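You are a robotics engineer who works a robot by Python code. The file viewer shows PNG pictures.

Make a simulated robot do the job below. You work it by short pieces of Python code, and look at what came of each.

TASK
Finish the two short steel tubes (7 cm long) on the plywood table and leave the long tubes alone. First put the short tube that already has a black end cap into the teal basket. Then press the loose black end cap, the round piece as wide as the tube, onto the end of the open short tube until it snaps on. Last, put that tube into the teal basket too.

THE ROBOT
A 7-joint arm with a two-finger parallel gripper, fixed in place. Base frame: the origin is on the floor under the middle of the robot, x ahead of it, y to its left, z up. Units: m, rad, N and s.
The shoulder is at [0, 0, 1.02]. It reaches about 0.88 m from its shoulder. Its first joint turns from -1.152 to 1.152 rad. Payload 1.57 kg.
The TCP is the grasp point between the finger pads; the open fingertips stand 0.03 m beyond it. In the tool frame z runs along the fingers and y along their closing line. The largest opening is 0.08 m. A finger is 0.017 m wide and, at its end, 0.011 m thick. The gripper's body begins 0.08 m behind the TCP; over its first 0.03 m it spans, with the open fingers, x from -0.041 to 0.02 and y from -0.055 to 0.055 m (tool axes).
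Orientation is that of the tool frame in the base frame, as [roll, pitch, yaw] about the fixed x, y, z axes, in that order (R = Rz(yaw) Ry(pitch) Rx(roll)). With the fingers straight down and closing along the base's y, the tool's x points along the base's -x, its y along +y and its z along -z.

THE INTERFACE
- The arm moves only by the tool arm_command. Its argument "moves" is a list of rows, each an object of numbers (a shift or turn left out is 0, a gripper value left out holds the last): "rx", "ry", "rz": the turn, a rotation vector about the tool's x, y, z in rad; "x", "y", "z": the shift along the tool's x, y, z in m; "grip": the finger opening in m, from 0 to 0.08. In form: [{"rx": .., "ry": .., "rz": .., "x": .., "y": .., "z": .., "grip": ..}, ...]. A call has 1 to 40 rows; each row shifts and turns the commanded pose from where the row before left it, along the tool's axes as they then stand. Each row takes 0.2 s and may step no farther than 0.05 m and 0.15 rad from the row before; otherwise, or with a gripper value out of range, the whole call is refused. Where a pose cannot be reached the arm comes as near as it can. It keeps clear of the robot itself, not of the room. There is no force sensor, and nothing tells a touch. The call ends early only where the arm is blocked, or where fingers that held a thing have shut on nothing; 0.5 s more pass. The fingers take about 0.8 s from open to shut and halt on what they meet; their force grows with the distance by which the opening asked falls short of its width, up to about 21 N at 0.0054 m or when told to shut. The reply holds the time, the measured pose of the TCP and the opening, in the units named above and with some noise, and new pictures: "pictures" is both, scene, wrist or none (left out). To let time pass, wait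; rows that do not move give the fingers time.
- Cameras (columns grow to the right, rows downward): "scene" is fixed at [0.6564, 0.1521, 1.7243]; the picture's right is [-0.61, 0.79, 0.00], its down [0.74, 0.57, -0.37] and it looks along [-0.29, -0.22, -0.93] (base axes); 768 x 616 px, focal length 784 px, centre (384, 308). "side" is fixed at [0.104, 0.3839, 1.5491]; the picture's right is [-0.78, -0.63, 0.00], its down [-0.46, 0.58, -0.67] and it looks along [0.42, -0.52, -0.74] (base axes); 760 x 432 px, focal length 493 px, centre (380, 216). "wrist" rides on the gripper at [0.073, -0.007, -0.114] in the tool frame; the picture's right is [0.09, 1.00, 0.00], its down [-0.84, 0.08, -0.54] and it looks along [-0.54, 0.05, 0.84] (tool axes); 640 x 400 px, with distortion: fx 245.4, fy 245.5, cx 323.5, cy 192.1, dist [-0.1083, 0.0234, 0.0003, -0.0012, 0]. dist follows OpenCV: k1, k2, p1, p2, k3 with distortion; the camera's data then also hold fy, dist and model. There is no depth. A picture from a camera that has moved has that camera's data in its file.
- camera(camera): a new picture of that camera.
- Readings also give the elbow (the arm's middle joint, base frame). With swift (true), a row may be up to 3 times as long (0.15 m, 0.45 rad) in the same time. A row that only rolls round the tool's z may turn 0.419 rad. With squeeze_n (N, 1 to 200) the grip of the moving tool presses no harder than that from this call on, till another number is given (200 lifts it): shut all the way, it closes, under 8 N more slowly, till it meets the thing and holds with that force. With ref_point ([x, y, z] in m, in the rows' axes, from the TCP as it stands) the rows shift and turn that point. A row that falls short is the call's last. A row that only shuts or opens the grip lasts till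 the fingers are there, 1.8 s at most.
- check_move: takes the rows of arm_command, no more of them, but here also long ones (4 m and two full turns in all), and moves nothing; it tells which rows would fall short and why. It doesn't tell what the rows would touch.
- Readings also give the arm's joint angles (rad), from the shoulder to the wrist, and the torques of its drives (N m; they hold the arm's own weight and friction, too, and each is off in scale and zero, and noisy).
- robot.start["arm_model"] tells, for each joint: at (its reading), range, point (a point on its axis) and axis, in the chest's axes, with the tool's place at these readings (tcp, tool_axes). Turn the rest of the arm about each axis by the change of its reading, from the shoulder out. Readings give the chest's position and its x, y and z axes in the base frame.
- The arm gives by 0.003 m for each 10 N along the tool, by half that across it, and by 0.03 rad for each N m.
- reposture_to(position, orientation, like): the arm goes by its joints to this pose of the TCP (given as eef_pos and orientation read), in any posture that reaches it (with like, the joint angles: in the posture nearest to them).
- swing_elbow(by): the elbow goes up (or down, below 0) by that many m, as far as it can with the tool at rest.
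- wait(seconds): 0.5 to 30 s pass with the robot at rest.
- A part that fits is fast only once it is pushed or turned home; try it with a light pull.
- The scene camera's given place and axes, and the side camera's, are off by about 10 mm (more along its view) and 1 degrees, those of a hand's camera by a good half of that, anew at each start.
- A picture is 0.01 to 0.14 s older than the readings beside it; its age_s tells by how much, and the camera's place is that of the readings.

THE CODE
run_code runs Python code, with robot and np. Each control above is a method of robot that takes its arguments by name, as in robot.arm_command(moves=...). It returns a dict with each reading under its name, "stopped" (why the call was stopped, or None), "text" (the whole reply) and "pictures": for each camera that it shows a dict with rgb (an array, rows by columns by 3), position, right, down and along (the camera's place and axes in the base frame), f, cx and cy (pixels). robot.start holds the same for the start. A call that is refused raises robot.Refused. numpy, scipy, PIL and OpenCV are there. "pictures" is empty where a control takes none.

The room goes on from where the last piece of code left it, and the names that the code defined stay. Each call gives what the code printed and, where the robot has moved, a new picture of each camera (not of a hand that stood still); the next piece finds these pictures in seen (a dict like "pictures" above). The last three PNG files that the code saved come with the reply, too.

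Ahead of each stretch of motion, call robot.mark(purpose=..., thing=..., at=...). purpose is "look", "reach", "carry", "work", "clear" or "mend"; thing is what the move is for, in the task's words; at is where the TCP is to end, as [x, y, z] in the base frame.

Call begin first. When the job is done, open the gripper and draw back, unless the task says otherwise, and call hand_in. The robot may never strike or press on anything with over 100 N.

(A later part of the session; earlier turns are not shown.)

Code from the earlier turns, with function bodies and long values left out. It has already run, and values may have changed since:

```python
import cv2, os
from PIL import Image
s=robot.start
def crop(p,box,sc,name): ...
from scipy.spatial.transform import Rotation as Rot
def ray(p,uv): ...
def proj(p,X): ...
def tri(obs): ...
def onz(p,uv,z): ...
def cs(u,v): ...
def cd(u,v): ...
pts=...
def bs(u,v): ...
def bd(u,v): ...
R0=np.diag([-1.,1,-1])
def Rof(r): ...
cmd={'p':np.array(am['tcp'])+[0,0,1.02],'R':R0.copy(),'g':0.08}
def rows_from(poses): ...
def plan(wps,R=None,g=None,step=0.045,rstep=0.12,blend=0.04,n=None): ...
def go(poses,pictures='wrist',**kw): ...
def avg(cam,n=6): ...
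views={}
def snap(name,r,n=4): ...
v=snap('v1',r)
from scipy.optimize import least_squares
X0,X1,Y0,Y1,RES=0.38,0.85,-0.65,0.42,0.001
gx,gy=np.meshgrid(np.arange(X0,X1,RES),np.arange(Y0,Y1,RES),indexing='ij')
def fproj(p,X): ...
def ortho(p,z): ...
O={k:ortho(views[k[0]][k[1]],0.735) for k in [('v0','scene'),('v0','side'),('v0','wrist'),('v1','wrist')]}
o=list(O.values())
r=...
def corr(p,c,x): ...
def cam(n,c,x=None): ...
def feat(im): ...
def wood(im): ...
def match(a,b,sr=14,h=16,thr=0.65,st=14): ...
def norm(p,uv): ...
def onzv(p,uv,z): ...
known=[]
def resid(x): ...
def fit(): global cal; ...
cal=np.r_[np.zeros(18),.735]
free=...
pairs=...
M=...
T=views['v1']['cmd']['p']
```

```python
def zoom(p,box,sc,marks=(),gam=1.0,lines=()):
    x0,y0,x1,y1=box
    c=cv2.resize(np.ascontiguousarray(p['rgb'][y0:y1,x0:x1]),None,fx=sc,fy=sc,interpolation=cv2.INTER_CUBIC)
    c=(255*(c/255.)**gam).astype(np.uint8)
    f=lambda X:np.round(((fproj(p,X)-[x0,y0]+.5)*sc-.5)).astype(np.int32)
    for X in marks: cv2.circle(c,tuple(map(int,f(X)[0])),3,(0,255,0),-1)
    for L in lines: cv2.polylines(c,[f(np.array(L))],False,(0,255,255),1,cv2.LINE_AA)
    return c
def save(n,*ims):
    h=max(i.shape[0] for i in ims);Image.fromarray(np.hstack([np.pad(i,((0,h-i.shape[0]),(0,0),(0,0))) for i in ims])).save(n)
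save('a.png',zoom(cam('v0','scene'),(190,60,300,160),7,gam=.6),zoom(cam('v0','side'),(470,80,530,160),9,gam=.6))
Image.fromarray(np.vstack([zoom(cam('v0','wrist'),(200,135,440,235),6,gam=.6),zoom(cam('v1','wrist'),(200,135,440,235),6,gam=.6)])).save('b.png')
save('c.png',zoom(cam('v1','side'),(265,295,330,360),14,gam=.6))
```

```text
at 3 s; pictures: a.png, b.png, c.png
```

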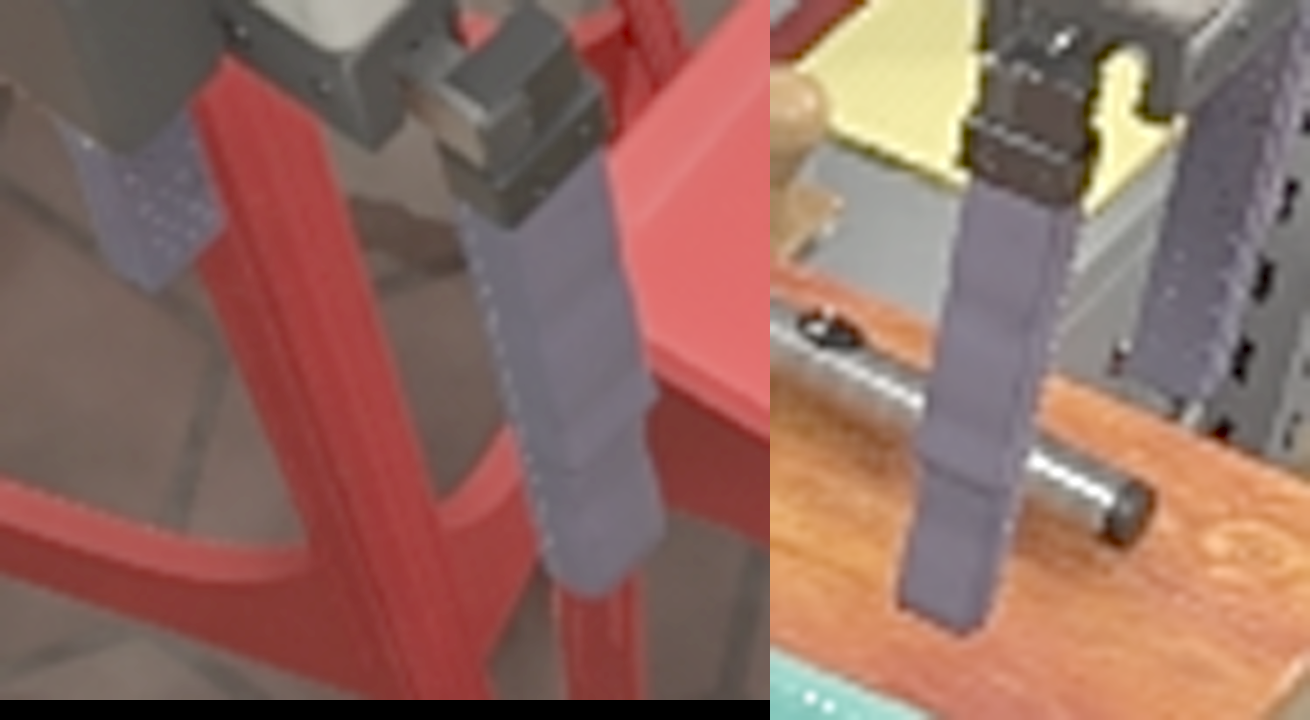

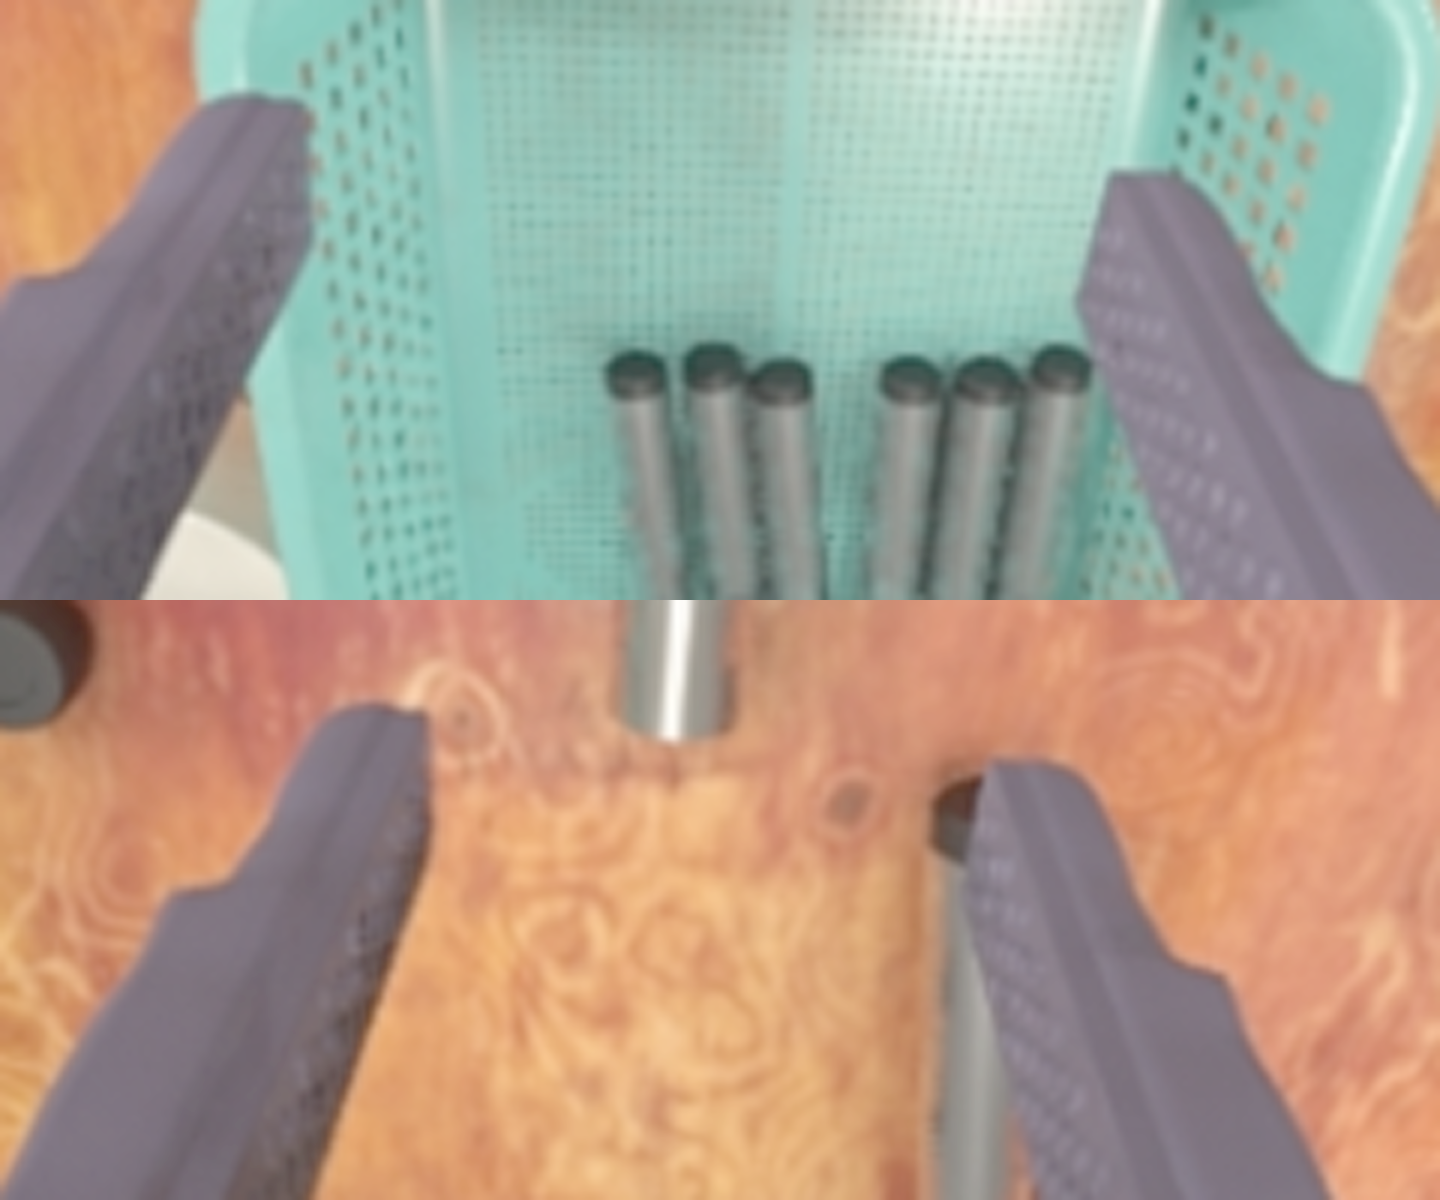

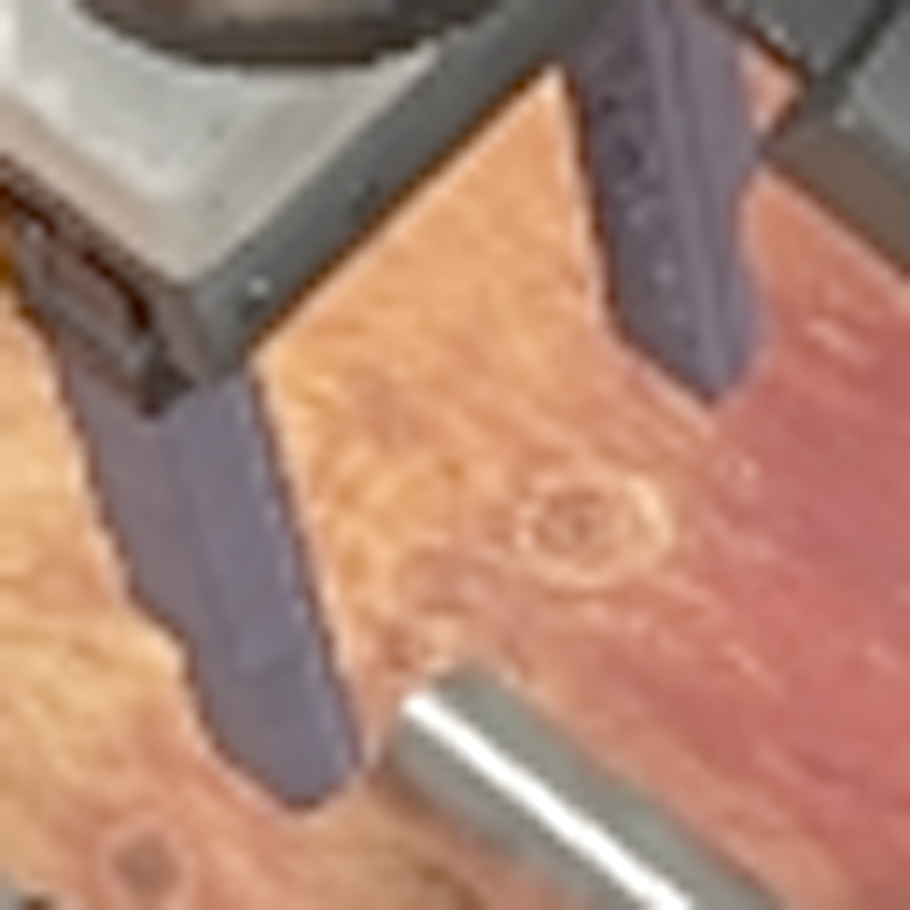

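```python
def zp(box0,sc,u,v):return np.array([box0[0]+(u+.5)/sc-.5,box0[1]+(v+.5)/sc-.5])
def toolpose(n):
    w=views[n]['wrist'];C=np.stack([w['right'],w['down'],w['along']],1);R=C@Ct.T
    return w['position']-R@ct,R
w=views['v1']['wrist'];Ct=R0.T@np.stack([w['right'],w['down'],w['along']],1);ct=np.array([.073,-.0075,-.1143])
fing=[] # view,cam,sx(tool),sy,uv
for (u,v),sx,sy in [((308,103),1,-1),((311,238),-1,-1),((1110,173),1,1),((1076,303),-1,1)]: fing.append(('v0','wrist',sx,sy,zp((200,135),6,u,v)))
for (u,v),sx,sy in [((428,712),1,-1),((431,843),-1,-1),((986,760),1,1),((966,890),-1,1)]: fing.append(('v1','wrist',sx,sy,zp((200,135),6,u,v-600)))
for (u,v),sx,sy in [((715,407),1,-1),((612,328),-1,-1),((365,765),1,1)]: fing.append(('v1','side',sx,sy,zp((265,295),14,u,v)))
for (u,v),sx,sy in [((228,222),1,-1),((153,296),-1,-1)]: fing.append(('v0','scene',sx,sy,zp((190,60),7,u,v)))
resid0=resid
def fres(x):
    o=[]
    for n,c,sx,sy,uv in fing:
        T,R=toolpose(n);X=T+R@np.array([sx*x[19],sy*(views[n]['r']['width']/2+x[20]),.03])
        o.append(fproj(cam(n,c,x),X)[0]-uv)
    return np.array(o)
def resid(x): return np.r_[resid0(x),fres(x).ravel()/.6,(x[19]-.0085)/.001,x[20]/.002]
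cal=np.r_[cal,.0085,0];fit();print(cal[19:],fres(cal))
w=cam('v1','wrist');Sc,Dc=cam('v0','scene'),cam('v0','side')
for k,(a,b) in pts.items(): print(k,*tri([(Sc,a),(Dc,b)]))
zt=cal[18]
for q in [(680,110),(812,120),(746,80),(744,150),(668,510),(762,520)]:print(q,onz(w,zp((170,50),5,*q),zt+.012))
```

```text
[ 0.0044 -0.0026  0.01   -0.003   0.0048 -0.0008] [ 0.0088 -0.0085  0.0093 -0.0073 -0.0101 -0.0056] [0.0035 0.0095 0.0017 0.002  0.0116 0.0048] 0.7189978608731535
sd [0.0002 0.0002 0.0009 0.0003 0.0001 0.0001] 0.0007836325202360166 med 0.12977867655618314
[0.0077 0.0007] [[-0.6263 -0.1398]
 [ 0.3868  0.0026]
 [-0.1366 -0.3775]
 [ 0.1807 -0.5304]
 [ 0.1434 -0.011 ]
 [ 0.0827  0.7228]
 [ 0.6179 -0.0412]
 [-0.427   0.067 ]
 [-0.6012  0.4062]
 [-0.0864  0.9164]
 [-0.0333 -0.2952]
 [-1.5427  0.3759]
 [-0.4212 -0.8192]]
cap [0.4697 0.0391 0.735 ] [0.0, 0.0]
tubetop [0.6254 0.0841 0.7892] [0.0002, 0.0002]
oval [0.6035 0.1595 0.7262] [0.0001, 0.0001]
knot1 [0.4801 0.1117 0.719 ] [0.0002, 0.0002]
knot2 [0.4903 0.1812 0.7195] [0.0001, 0.0001]
shortcap [0.3944 0.1491 0.7342] [0.0008, 0.0008]
shortend [0.4697 0.1489 0.7325] [0.0, 0.0]
longcap [0.4851 0.2049 0.7315] [0.0003, 0.0003]
longoval [0.5889 0.2201 0.7435] [0.0003, 0.0003]
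(680, 110) [0.3957 0.1387 0.731 ]
(812, 120) [0.3952 0.1609 0.731 ]
(746, 80) [0.39   0.1493 0.731 ]
(744, 150) [0.4011 0.1499 0.731 ]
(668, 510) [0.469  0.1406 0.731 ]
(762, 520) [0.4694 0.1592 0.731 ]
at 3 s; pictures: none, as the robot has not moved
```

```python
robot.mark(purpose='reach',thing='short tube with the black end cap',at=[0.432,0.1497,0.753])
ps=plan([(0.432,0.1497,0.79),(0.432,0.1497,0.753)],g=0.042,step=0.025)
ps.append((ps[-1][0],ps[-1][1],None));ps.append((ps[-1][0],ps[-1][1],0.0))
r=go(ps);v=snap('v2',r)
save('a.png',zoom(cam('v2','wrist'),(100,60,440,330),4,gam=.7))
```

```text
time_s: 5.0
eef_pos: [0.4317, 0.151, 0.7526]
orientation: [-3.14, 0.0, 3.14]
width: 0.0216
joint angles: [-0.337, 0.661, 0.49, 1.494, -0.002, 0.496, 0.339]
joint torques: [-0.52, -9.99, -6.8, -2.37, -0.02, -0.02, -0.01]
elbow: [0.2799, 0.0954, 1.2132]
joints allow a turn about the tool's z of: [2.618, -3.316]
chest position: [0.0005, -0.0014, 1.0207]
chest axes: [[1.0, 0.0, 0.0], [0.0, 1.0, 0.0], [0.0, 0.0, 1.0]]
cmd [0.432  0.1497 0.753 ] err [-0.0003  0.0013 -0.0004] [-0.0016  0.     -0.0016] None
at 5 s; pictures: scene, wrist, side, a.png
```

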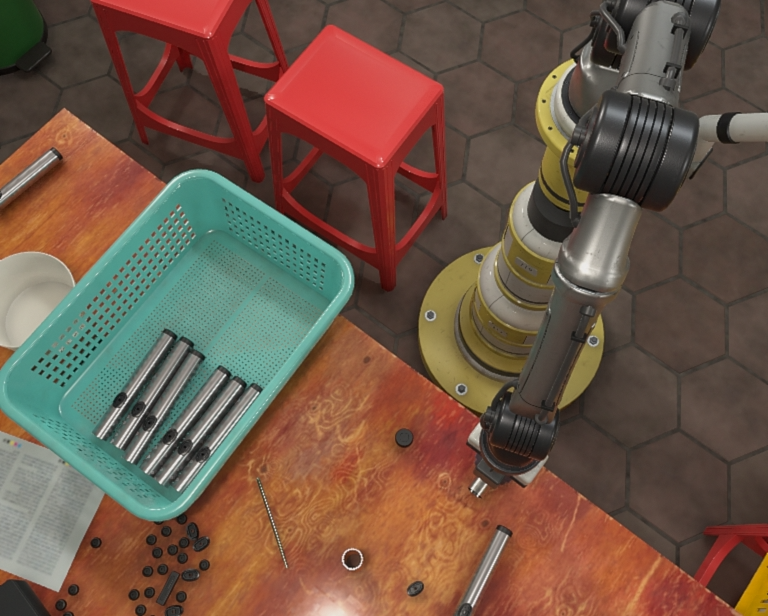

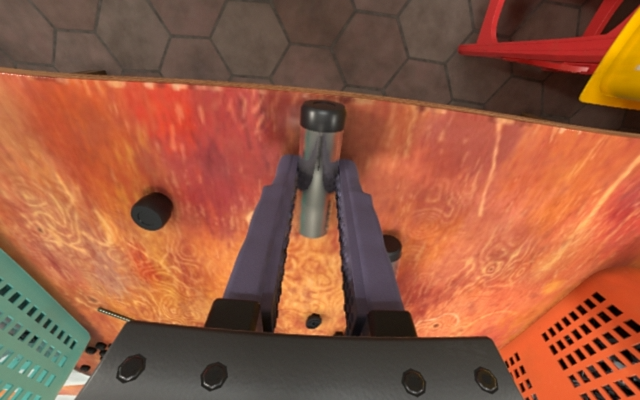

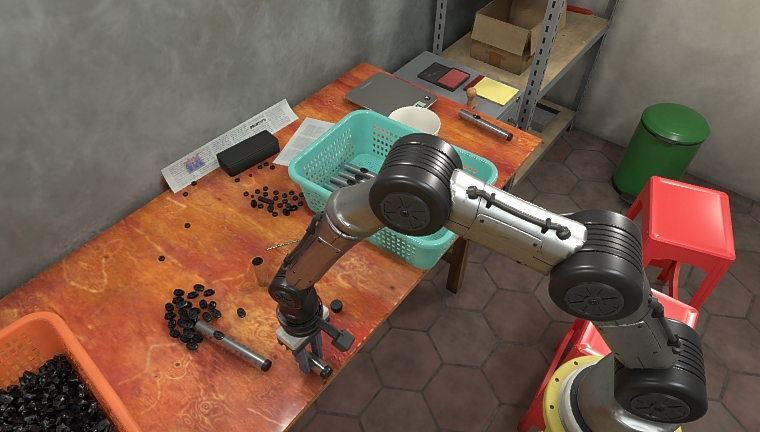

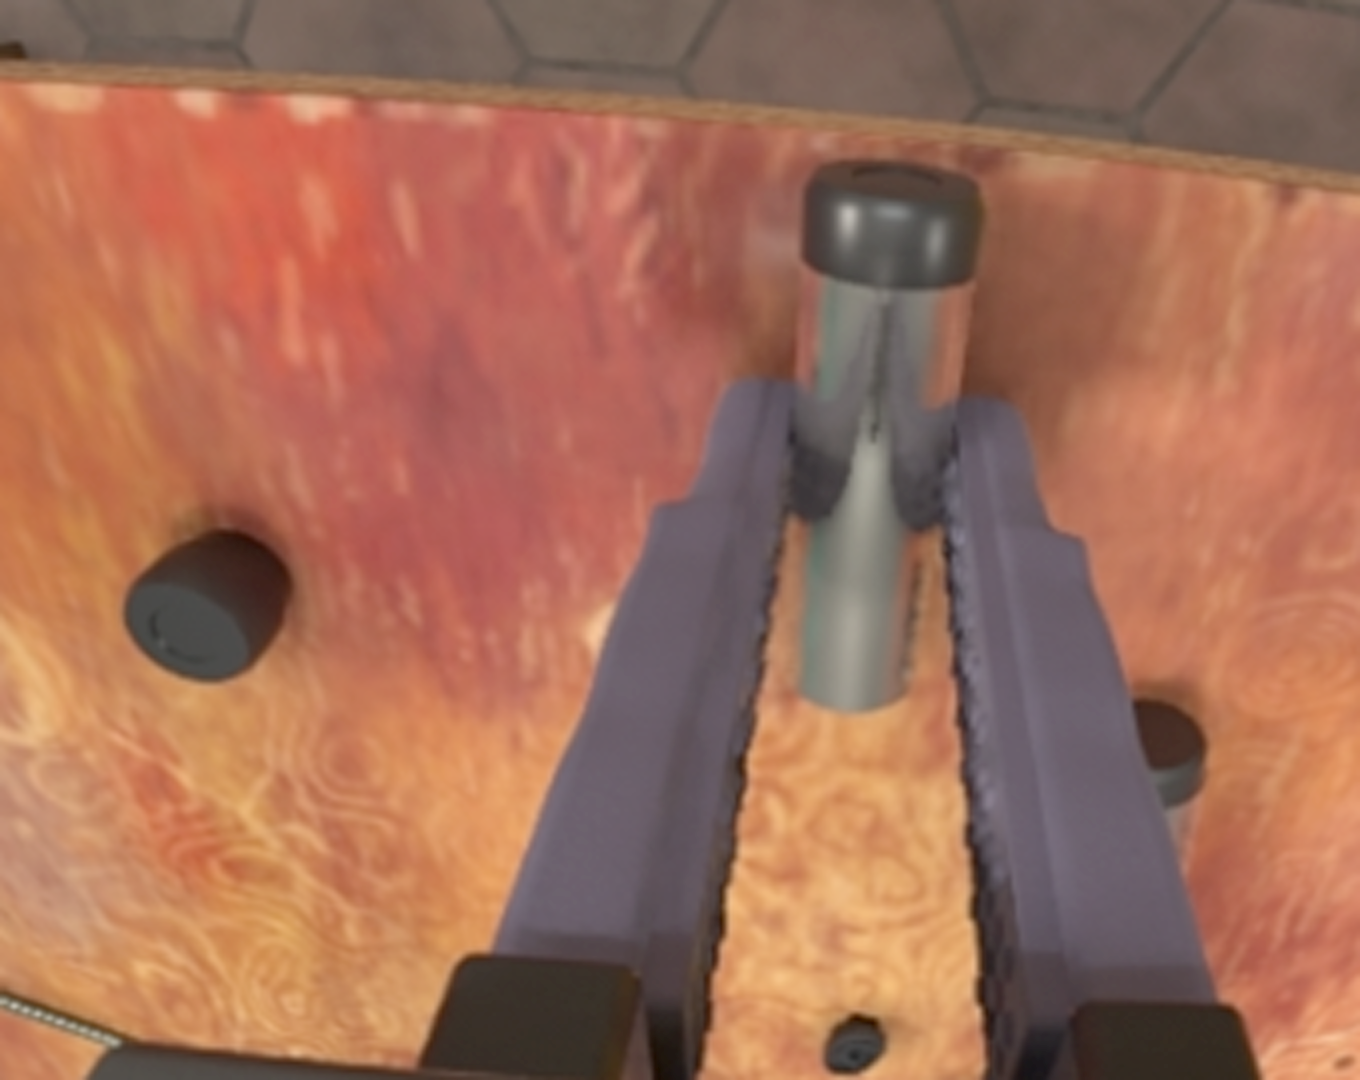

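```python
M+= [match(a,('v2','wrist'),sr=5) for a in [('v0','scene'),('v1','wrist')]];fit()
Sc,Dc,W0=cam('v0','scene'),cam('v0','side'),cam('v0','wrist')
for k,(a,b) in {'ov1':(bs(360,749),bd(376,321)),'ov4':(bs(510,860),bd(291,404)),'hole1':(bs(535,171),bd(822,324)),'c1':(bs(510,552),bd(535,395)),'c4':(bs(671,663),bd(444,490))}.items(): print(k,*tri([(Sc,a),(Dc,b)]))
for z in (0.83,0.84):
    print(z,[onz(Sc,bs(*q),z)[:2] for q in [(590,65),(1050,370),(480,1100),(5,720)]],[onz(Dc,bd(*q),z)[:2] for q in [(903,320),(645,625),(82,320),(365,85)]])
    print([onz(Sc,bs(*q),z)[:2] for q in [(830,180),(815,202),(900,650),(880,625)]])
print([onz(Sc,bs(*q),0.723)[:2] for q in [(640,255),(990,460),(795,385),(190,780),(620,605)]])
print(toolpose('v2'))
```

```text
('v0', 'scene') ('v2', 'wrist') 165
('v1', 'wrist') ('v2', 'wrist') 154
[ 0.0046 -0.0021  0.0085 -0.001   0.0038  0.0002] [ 0.0069 -0.0089  0.0067 -0.0066 -0.0078 -0.0053] [0.0031 0.0096 0.0001 0.0022 0.0129 0.0055] 0.7192720961410374
sd [0.0002 0.0002 0.001  0.0003 0.0001 0.0001] 0.0009141582823749991 med 0.2987665713708766
ov1 [ 0.6569 -0.2746  0.747 ] [0.0004, 0.0004]
ov4 [ 0.652  -0.1917  0.7454] [0.0003, 0.0003]
hole1 [ 0.4221 -0.3757  0.8051] [0.0005, 0.0005]
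c1 [ 0.5518 -0.2909  0.7368] [0.0, 0.0]
c4 [ 0.5462 -0.1987  0.7385] [0.0006, 0.0006]
0.83 [array([ 0.3756, -0.3781]), array([ 0.3647, -0.1282]), array([ 0.7228, -0.1088]), array([ 0.7332, -0.3567])] [array([ 0.3786, -0.3801]), array([ 0.3703, -0.1221]), array([ 0.7216, -0.1089]), array([ 0.7363, -0.3633])]
[array([ 0.3538, -0.2583]), array([ 0.3657, -0.2564]), array([ 0.4951, -0.0989]), array([ 0.4921, -0.1118])]
0.84 [array([ 0.3786, -0.3722]), array([ 0.3679, -0.1251]), array([ 0.7219, -0.1059]), array([ 0.7322, -0.351 ])] [array([ 0.3747, -0.3693]), array([ 0.3664, -0.115 ]), array([ 0.7128, -0.1019]), array([ 0.7273, -0.3528])]
[array([ 0.3571, -0.2537]), array([ 0.3689, -0.2518]), array([ 0.4968, -0.0961]), array([ 0.4938, -0.1089])]
[array([ 0.4046, -0.3521]), array([ 0.383 , -0.1551]), array([ 0.4098, -0.25  ]), array([ 0.7125, -0.3338]), array([ 0.5384, -0.2409])]
(array([0.43  , 0.1509, 0.7513]), array([[-1.    , -0.0025, -0.0023],
       [-0.0024,  1.0001,  0.0027],
       [ 0.0024,  0.0027, -0.9999]]))
at 5 s; pictures: none, as the robot has not moved
```

```python
robot.mark(purpose='carry',thing='short tube with the black end cap',at=[0.465,-0.285,0.7575])
ps=plan([(0.436,0.14,0.91),(0.465,-0.285,0.91),(0.465,-0.285,0.7575)],blend=0.10,step=0.042)
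print(robot.check_move(moves=rows_from(ps))['text']);print(np.array([p[0] for p in ps]))
r=go(ps);v=snap('v3',r)
```

```text
every row is in reach
[[ 0.4325  0.1485  0.7727]
 [ 0.4335  0.146   0.8122]
 [ 0.4346  0.1416  0.8513]
 [ 0.4367  0.1223  0.8851]
 [ 0.4394  0.0881  0.904 ]
 [ 0.4422  0.0492  0.9097]
 [ 0.4449  0.0097  0.91  ]
 [ 0.4476 -0.0297  0.91  ]
 [ 0.4503 -0.0692  0.91  ]
 [ 0.453  -0.1086  0.91  ]
 [ 0.4557 -0.148   0.91  ]
 [ 0.4583 -0.1875  0.9099]
 [ 0.461  -0.2266  0.9056]
 [ 0.4634 -0.262   0.8891]
 [ 0.4648 -0.2823  0.8561]
 [ 0.465  -0.285   0.8168]
 [ 0.465  -0.285   0.7773]
 [ 0.465  -0.285   0.7575]]
time_s: 9.0
eef_pos: [0.4653, -0.2845, 0.7576]
orientation: [-3.14, 0.0, 3.14]
width: 0.0216
joint angles: [0.546, 0.88, 0.356, 1.155, -0.002, 0.75, -0.546]
joint torques: [-0.22, -11.76, -7.32, -2.89, -0.02, -0.16, -0.08]
elbow: [0.2767, -0.169, 1.1746]
joints allow a turn about the tool's z of: [3.491, -2.443]
chest position: [0.0005, -0.0014, 1.0207]
chest axes: [[1.0, 0.0, 0.0], [0.0, 1.0, 0.0], [0.0, 0.0, 1.0]]
cmd [ 0.465  -0.285   0.7575] err [0.0003 0.0005 0.0001] [-0.0016  0.     -0.0016] None
at 9 s; pictures: scene, wrist, side
```

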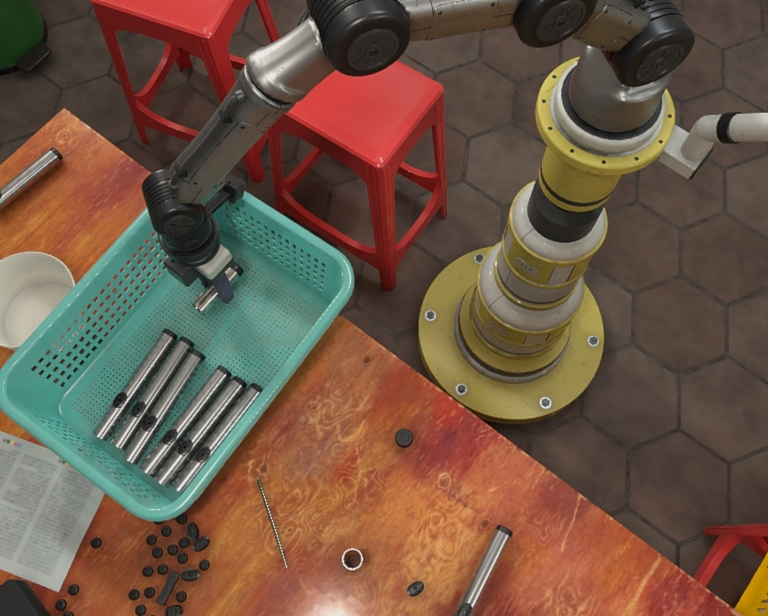

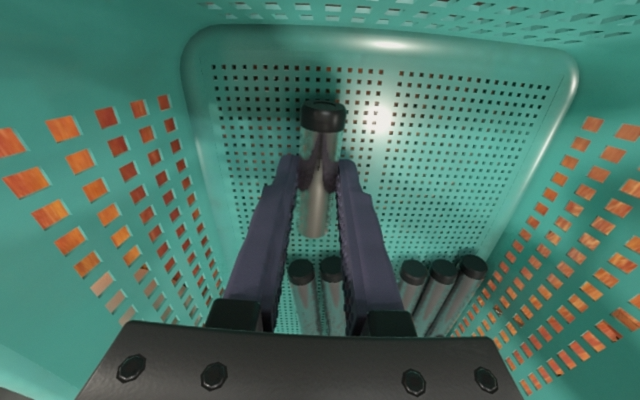

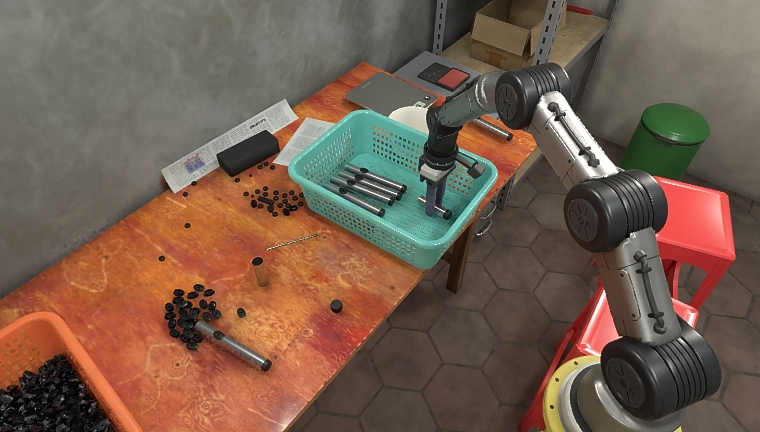

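```python
VI={'v0':0,'v1':1,'v2':2}
cal=np.r_[cal[:21],np.zeros(18)]
U,_,Vt=np.linalg.svd(Ct);Ct=U@Vt
meas_pose=toolpose
def tp(n,x=None):
    x=cal if x is None else x
    c=views[n]['cmd'];d=x[21+6*VI[n]:27+6*VI[n]] if n in VI else np.zeros(6)
    return c['p']+d[:3],Rot.from_rotvec(d[3:]).as_matrix()@c['R']
def cam(n,c,x=None):
    x=cal if x is None else x
    p=views[n][c]
    if c=='wrist':
        T,R=tp(n,x);p=dict(p);p['position']=T+R@ct;p['right'],p['down'],p['along']=(R@Ct).T
    return corr(p,c,x)
def fres(x):
    o=[]
    for n,c,sx,sy,uv in fing:
        T,R=tp(n,x);X=T+R@np.array([sx*x[19],sy*(views[n]['r']['width']/2+x[20]),.03])
        o.append(fproj(cam(n,c,x),X)[0]-uv)
    return np.array(o)
def resid(x):
    o=[x[:3]/[.004,.004,.008],x[3:6]/.007,x[6:9]/[.008,.008,.014],x[9:12]/.013,x[12:15]/[.008,.008,.014],x[15:18]/.013]
    for a,b,ua,ub in M:
        if len(ua): o.append(((onzv(cam(*a,x),ua,x[18])-onzv(cam(*b,x),ub,x[18]))[:,:2]/.0004).ravel())
    for ob in free:
        cs_=[(cam(n,c,x),uv) for n,c,uv in ob];X,_=tri(cs_)
        for p,uv in cs_:o.append((fproj(p,X)[0]-uv)/.5)
    o+=[fres(x).ravel()/.6,[(x[19]-.0085)/.001,x[20]/.002],(x[21:].reshape(-1,6)/([.0005]*3+[.002]*3)).ravel()]
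    return np.concatenate(o)
fit()
pairs+=[(('v0','scene'),('v2','wrist')),(('v1','wrist'),('v2','wrist'))]
M=[match(a,b,sr=4) for a,b in pairs];fit();print(cal[19:21],cal[21:].reshape(-1,6))
Sc,Dc=cam('v0','scene'),cam('v0','side')
for k in('cap','tubetop'): print(k,*tri([(Sc,pts[k][0]),(Dc,pts[k][1])]))
capc,e=tri([(Sc,pts['cap'][0]),(Dc,pts['cap'][1]),(cam('v2','wrist'),zp((100,60),4,187,631)),(cam('v1','wrist'),zp((170,50),5,150,482))]);print(capc,e)
def circ(c,r,R=np.eye(3),n=60):
    t=np.linspace(0,2*np.pi,n);return np.array(c)+r*(np.outer(np.cos(t),R[:,0])+np.outer(np.sin(t),R[:,1]))
L=[circ(capc,.0113),circ(capc-[0,0,.011],.0113),circ([*capc[:2],cal[18]],.009)]
save('a.png',zoom(cam('v2','wrist'),(122,180,182,240),12,gam=.5,lines=L),zoom(cam('v2','wrist'),(122,180,182,240),12,gam=.5))
save('b.png',zoom(cam('v1','wrist'),(182,124,222,164),14,gam=.5,lines=L),zoom(Dc,(322,292,352,322),16,gam=.5,lines=L),zoom(Sc,(389,423,419,453),16,gam=.5,lines=L))
```

```text
[ 0.0039 -0.0024  0.0097 -0.002   0.0083 -0.0015] [ 0.0077 -0.0078  0.0098 -0.0067 -0.0091 -0.0067] [0.0039 0.0073 0.0021 0.0003 0.0109 0.0037] 0.7198812141461429
sd [0.0003 0.0003 0.0009 0.0012 0.0015 0.0017] 0.0009949359290392986 med 0.1680717826977457
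('v0', 'scene') ('v0', 'side') 326
('v0', 'scene') ('v0', 'wrist') 242
('v0', 'scene') ('v1', 'wrist') 214
('v0', 'side') ('v1', 'wrist') 326
('v0', 'side') ('v0', 'wrist') 313
('v0', 'wrist') ('v1', 'wrist') 164
('v0', 'scene') ('v2', 'wrist') 170
('v1', 'wrist') ('v2', 'wrist') 154
[ 0.0039 -0.0024  0.0097 -0.0018  0.0082 -0.0015] [ 0.0083 -0.0079  0.01   -0.0068 -0.0097 -0.0066] [0.0035 0.0075 0.0022 0.0005 0.0112 0.0036] 0.7197868174029377
sd [0.0003 0.0003 0.0009 0.0012 0.0015 0.0017] 0.0009892283548958137 med 0.1599837567901191
[0.0078 0.0008] [[ 0.0001  0.0009  0.0003  0.0007 -0.0004 -0.0002]
 [ 0.0005 -0.0007  0.0002 -0.0001 -0.0002 -0.0001]
 [-0.0007 -0.     -0.0009 -0.0002  0.0004  0.0002]]
cap [0.4699 0.0392 0.7359] [0.0, 0.0]
tubetop [0.6254 0.0843 0.79  ] [0.0002, 0.0002]
[0.4698 0.0393 0.7362] [0.0001, 0.0001, 0.0002, 0.0001]
at 9 s; pictures: a.png, b.png
```

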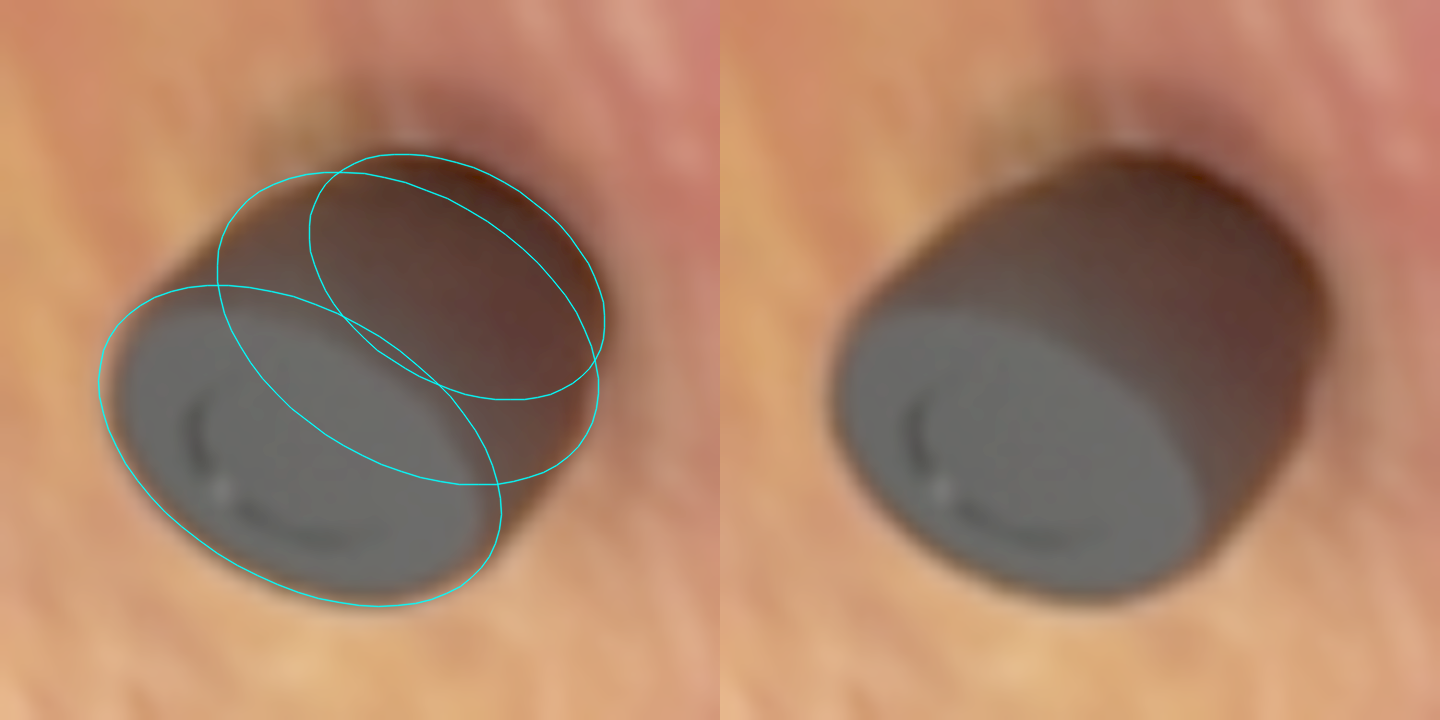

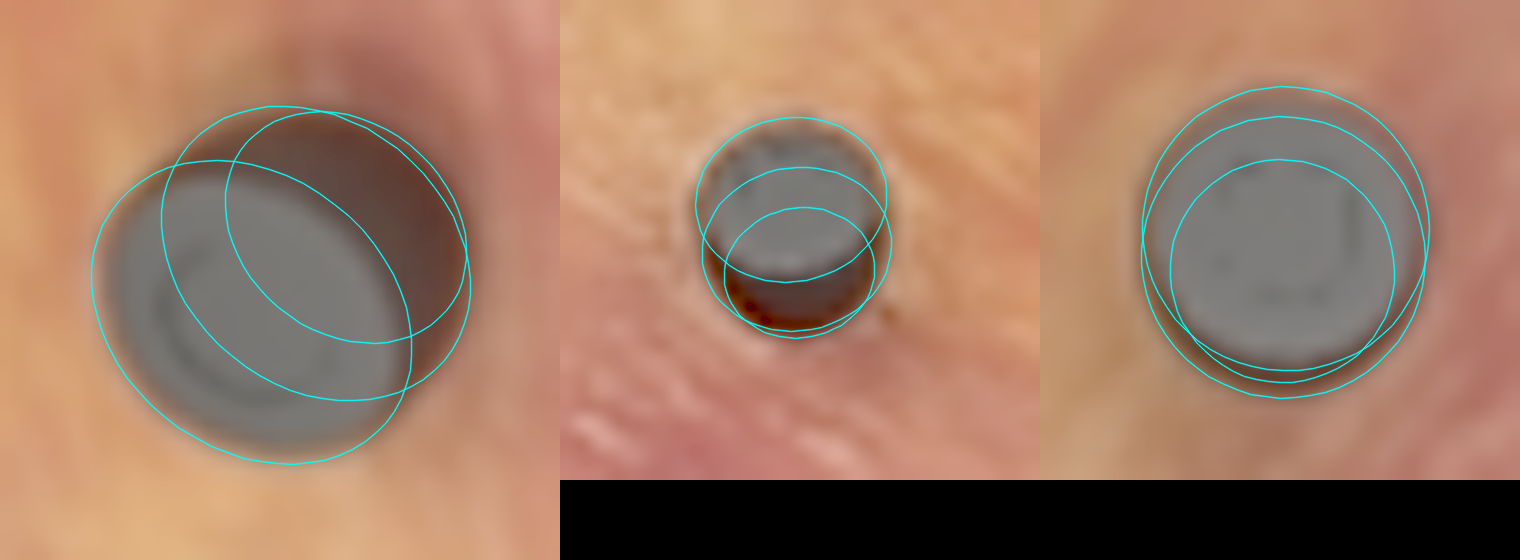

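```python
def hold(g=None):return (cmd['p'].copy(),cmd['R'].copy(),g)
robot.mark(purpose='clear',thing='short tube with the black end cap',at=[0.465,-0.285,0.80])
r=go([hold(0.042)]+plan([(0.465,-0.285,0.80)],n=2),pictures='none')
robot.mark(purpose='reach',thing='loose black end cap',at=[0.4698,0.0393,0.7578])
ps=plan([(0.465,-0.275,0.905),(0.4698,0.0393,0.905),(0.4698,0.0393,0.7578)],blend=0.09,step=0.042)
r=go(ps);v=snap('v4',r)
save('a.png',zoom(cam('v4','wrist'),(250,120,390,230),9,gam=.6,lines=L))
```

```text
time_s: 10.3
eef_pos: [0.4644, -0.2855, 0.8007]
orientation: [-3.14, 0.0, 3.14]
width: 0.0417
joint angles: [0.55, 0.805, 0.337, 1.183, -0.002, 0.815, -0.55]
joint torques: [-0.76, -10.65, -7.91, -3.17, -0.04, 0.05, 0.0]
elbow: [0.2664, -0.1633, 1.1983]
joints allow a turn about the tool's z of: [3.491, -2.443]
chest position: [0.0005, -0.0014, 1.0207]
chest axes: [[1.0, 0.0, 0.0], [0.0, 1.0, 0.0], [0.0, 0.0, 1.0]]
cmd [ 0.465 -0.285  0.8  ] err [-0.0006 -0.0005  0.0007] [-0.0016  0.     -0.0016] None
time_s: 13.5
eef_pos: [0.4698, 0.0397, 0.7564]
orientation: [-3.14, 0.0, 3.14]
width: 0.0417
joint angles: [-0.084, 0.695, 0.445, 1.466, -0.003, 0.536, 0.087]
joint torques: [-0.53, -9.52, -6.49, -2.53, -0.02, -0.16, -0.02]
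elbow: [0.2953, 0.0225, 1.2135]
joints allow a turn about the tool's z of: [2.793, -2.967]
chest position: [0.0005, -0.0014, 1.0207]
chest axes: [[1.0, 0.0, 0.0], [0.0, 1.0, 0.0], [0.0, 0.0, 1.0]]
cmd [0.4698 0.0393 0.7578] err [ 0.      0.0004 -0.0014] [-0.0016  0.     -0.0016] None
at 14 s; pictures: scene, wrist, side, a.png
```

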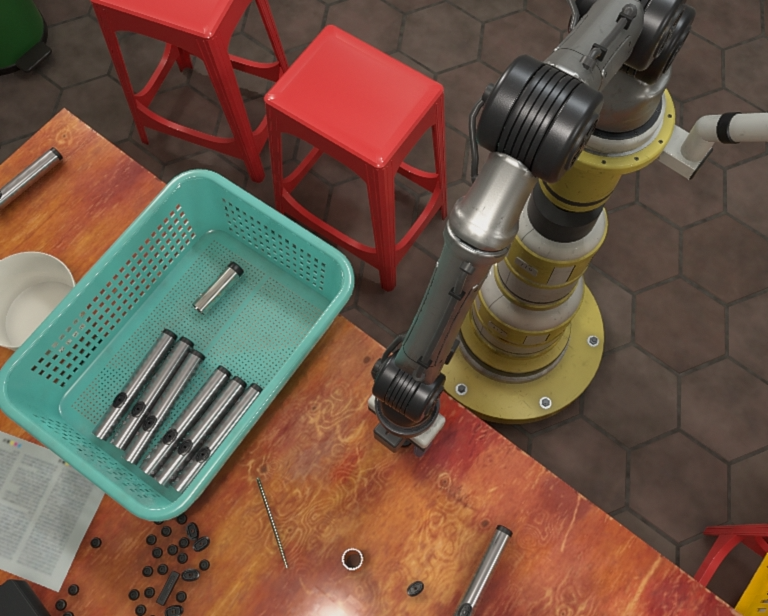

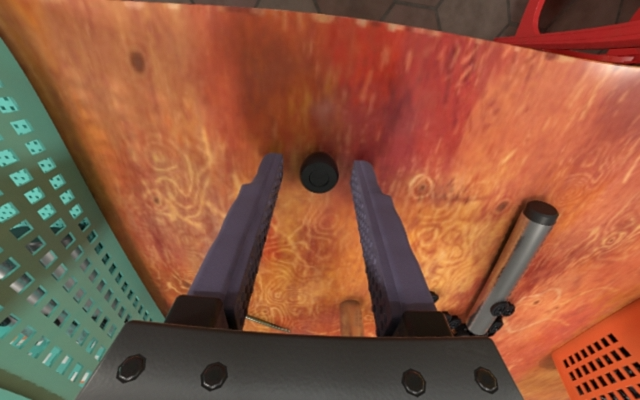

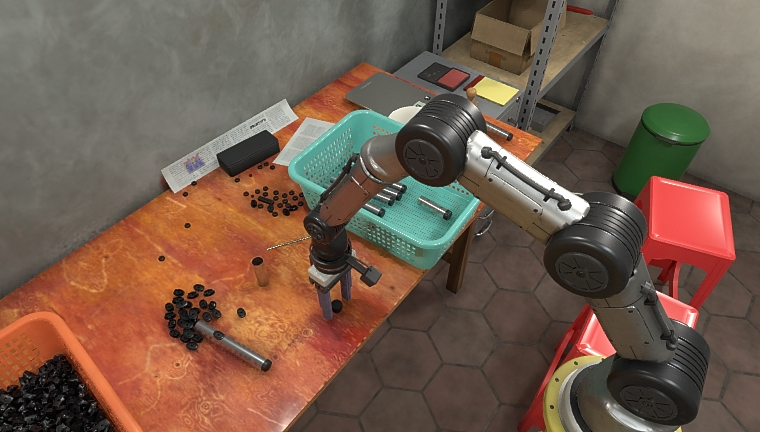

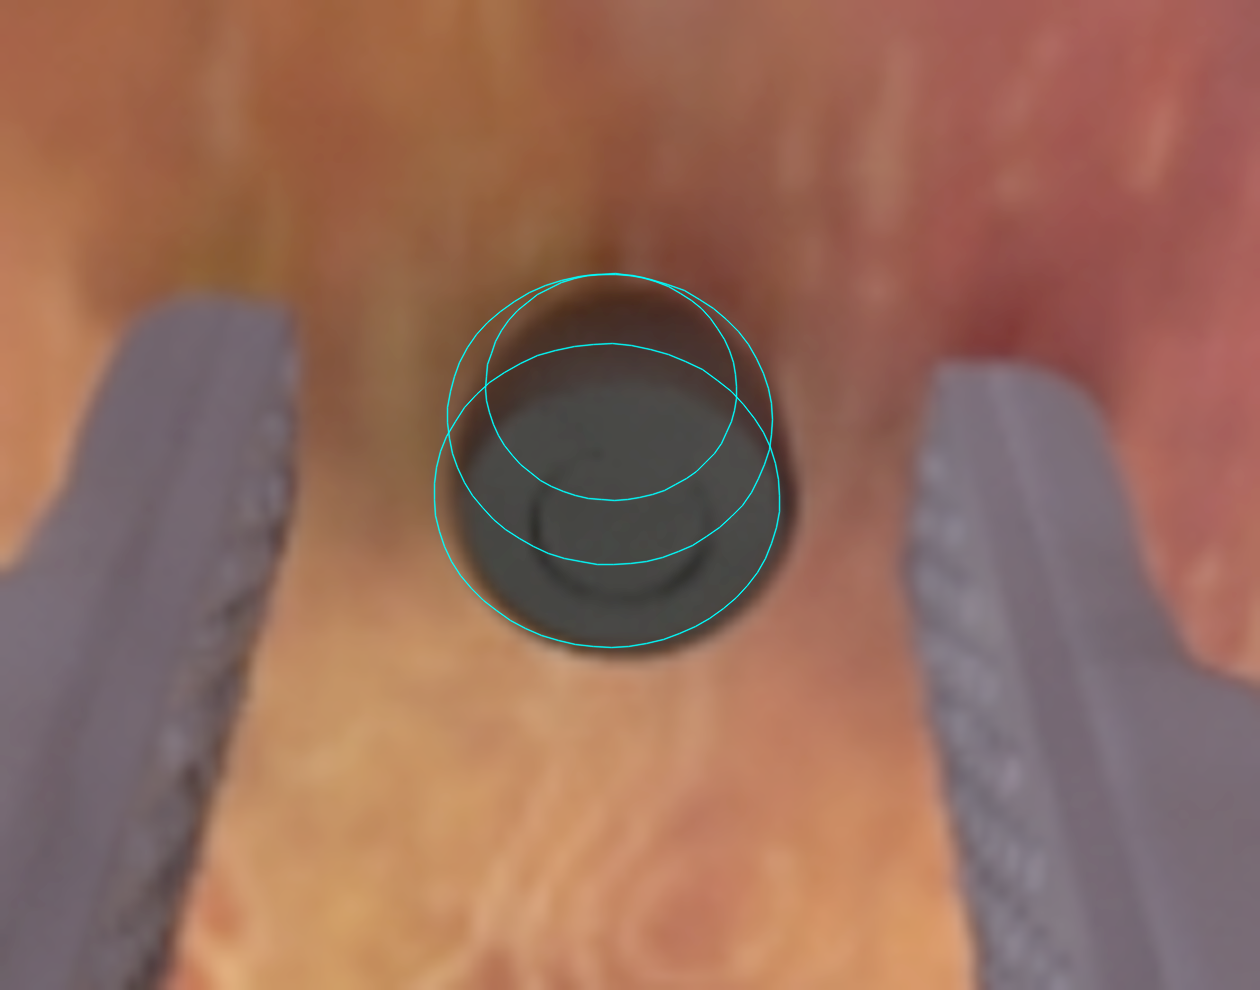

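```python
def addview(n,refs=(('v0','scene'),('v1','wrist'),('v2','wrist'))):
    global cal,M
    VI[n]=len(VI);cal=np.r_[cal,np.zeros(6)]
    M+=[match(a,(n,'wrist'),sr=5) for a in refs];fit();print(cal[21:].reshape(-1,6))
addview('v4')
Sc,Dc=cam('v0','scene'),cam('v0','side')
capc,e=tri([(Sc,pts['cap'][0]),(Dc,pts['cap'][1]),(cam('v2','wrist'),zp((100,60),4,187,631)),(cam('v1','wrist'),zp((170,50),5,150,482)),(cam('v4','wrist'),zp((250,120),9,622,520))]);print(capc,e,tp('v4'))
L=[circ(capc,.011),circ(capc-[0,0,.009],.011),circ([*capc[:2],cal[18]],.009)]
T,R=tp('v4');FL=[[T+R@np.array([sx*.008,sy*.0215,z]) for sx,z in[(1,0),(1,.03),(-1,.03),(-1,0)]] for sy in(-1,1)]
save('a.png',zoom(cam('v4','wrist'),(270,130,370,210),8,gam=.6,lines=L+FL),zoom(cam('v4','side'),(312,280,362,330),13,gam=.6,lines=L+FL))
```

```text
('v0', 'scene') ('v4', 'wrist') 132
('v1', 'wrist') ('v4', 'wrist') 96
('v2', 'wrist') ('v4', 'wrist') 88
[ 0.004  -0.0024  0.01   -0.0018  0.0077 -0.0011] [ 0.0086 -0.0076  0.0112 -0.0071 -0.0097 -0.0059] [0.0026 0.0078 0.0033 0.0005 0.0116 0.0041] 0.720120618224784
sd [0.0003 0.0002 0.0009 0.001  0.0014 0.0017] 0.00088033256973972 med 0.15691943228736405
[[ 0.0003  0.0019  0.0002  0.001  -0.0004 -0.0002]
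 [ 0.0008 -0.0004  0.0005  0.0001 -0.0003 -0.0002]
 [-0.0003  0.0002 -0.0005  0.0001  0.0003  0.0001]
 [-0.0005 -0.0006 -0.0001 -0.0008  0.0002  0.    ]]
[0.4701 0.0398 0.7366] [0.0001, 0.0002, 0.0001, 0.0002, 0.0002] (array([0.4693, 0.0387, 0.7577]), array([[-1.    , -0.    , -0.0002],
       [-0.    ,  1.    , -0.0008],
       [ 0.0002, -0.0008, -1.    ]]))
at 14 s; pictures: a.png
```

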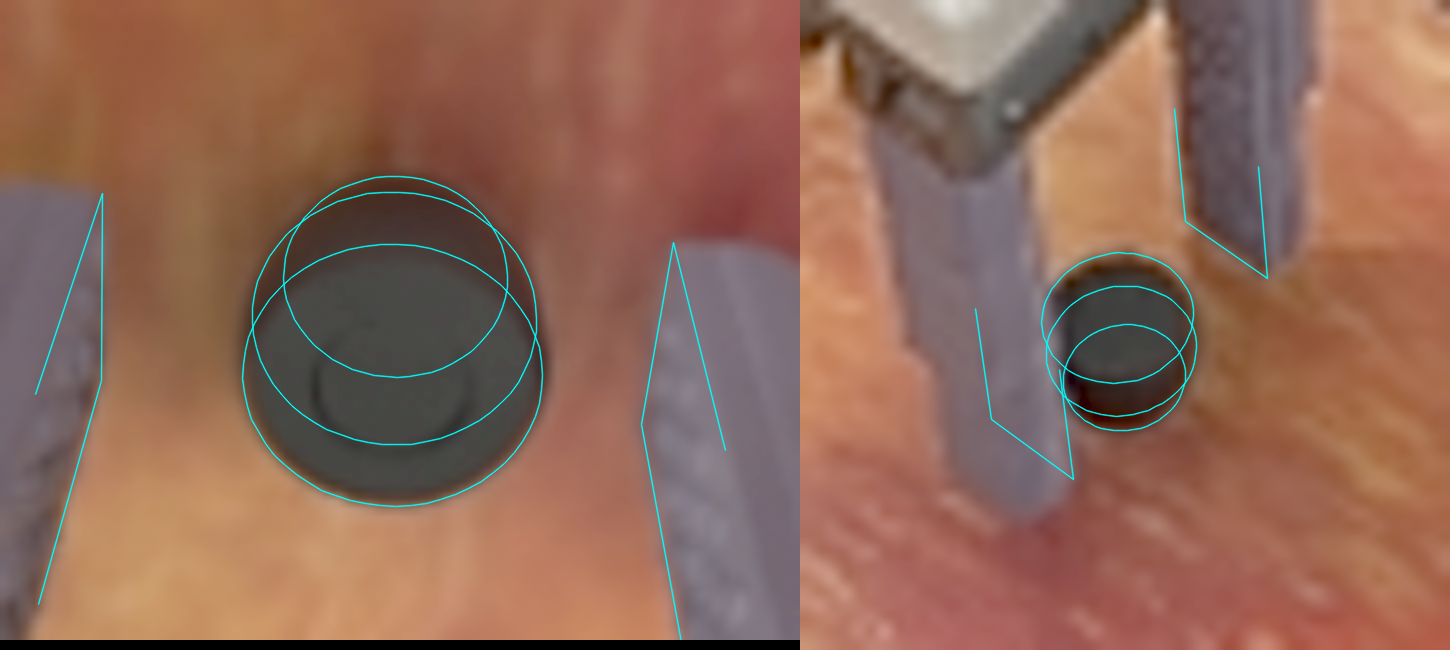

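```python
q=cmd['p']+[.0007,.001,.0004]
robot.mark(purpose='reach',thing='loose black end cap',at=q.tolist())
r=go([(q,R0,0.032),(q,R0,0.0)]);v=snap('v5',r)
addview('v5',(('v0','scene'),('v4','wrist')))
print(tp('v5'))
save('a.png',zoom(cam('v5','wrist'),(270,130,370,210),8,gam=.6,lines=L),zoom(cam('v5','side'),(312,280,362,330),13,gam=.6,lines=L))
```

```text
time_s: 14.2
eef_pos: [0.4694, 0.0403, 0.7572]
orientation: [-3.14, 0.0, 3.14]
width: 0.0225
joint angles: [-0.087, 0.695, 0.445, 1.464, -0.003, 0.539, 0.091]
joint torques: [-0.59, -10.17, -6.72, -2.11, 0.01, -0.05, -0.1]
elbow: [0.2962, 0.0272, 1.2134]
joints allow a turn about the tool's z of: [2.793, -2.967]
chest position: [0.0005, -0.0014, 1.0207]
chest axes: [[1.0, 0.0, 0.0], [0.0, 1.0, 0.0], [0.0, 0.0, 1.0]]
cmd [0.4705 0.0403 0.7582] err [-0.0011  0.     -0.001 ] [-0.0016  0.     -0.0016] None
('v0', 'scene') ('v5', 'wrist') 142
('v4', 'wrist') ('v5', 'wrist') 185
[ 0.004  -0.0024  0.0099 -0.0017  0.0076 -0.0012] [ 0.0085 -0.0077  0.0105 -0.0074 -0.0098 -0.0058] [0.0026 0.0077 0.0028 0.0005 0.0115 0.0041] 0.7197818792602374
sd [0.0003 0.0002 0.0009 0.0009 0.0014 0.0017] 0.0008801221846982635 med 0.15244033265623957
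[[ 0.0004  0.0015  0.0002  0.0011 -0.0005 -0.0002]
 [ 0.001  -0.0004  0.0003  0.0002 -0.0003 -0.0002]
 [-0.0001  0.0002 -0.0008  0.0003  0.0002  0.0002]
 [-0.0003 -0.0006 -0.0004 -0.0006  0.0001  0.0001]
 [-0.0004 -0.      0.0004 -0.0004  0.0003 -0.0001]]
(array([0.4701, 0.0403, 0.7586]), array([[-1.    ,  0.0001, -0.0003],
       [ 0.0001,  1.    , -0.0004],
       [ 0.0003, -0.0004, -1.    ]]))
at 14 s; pictures: scene, wrist, side, a.png
```

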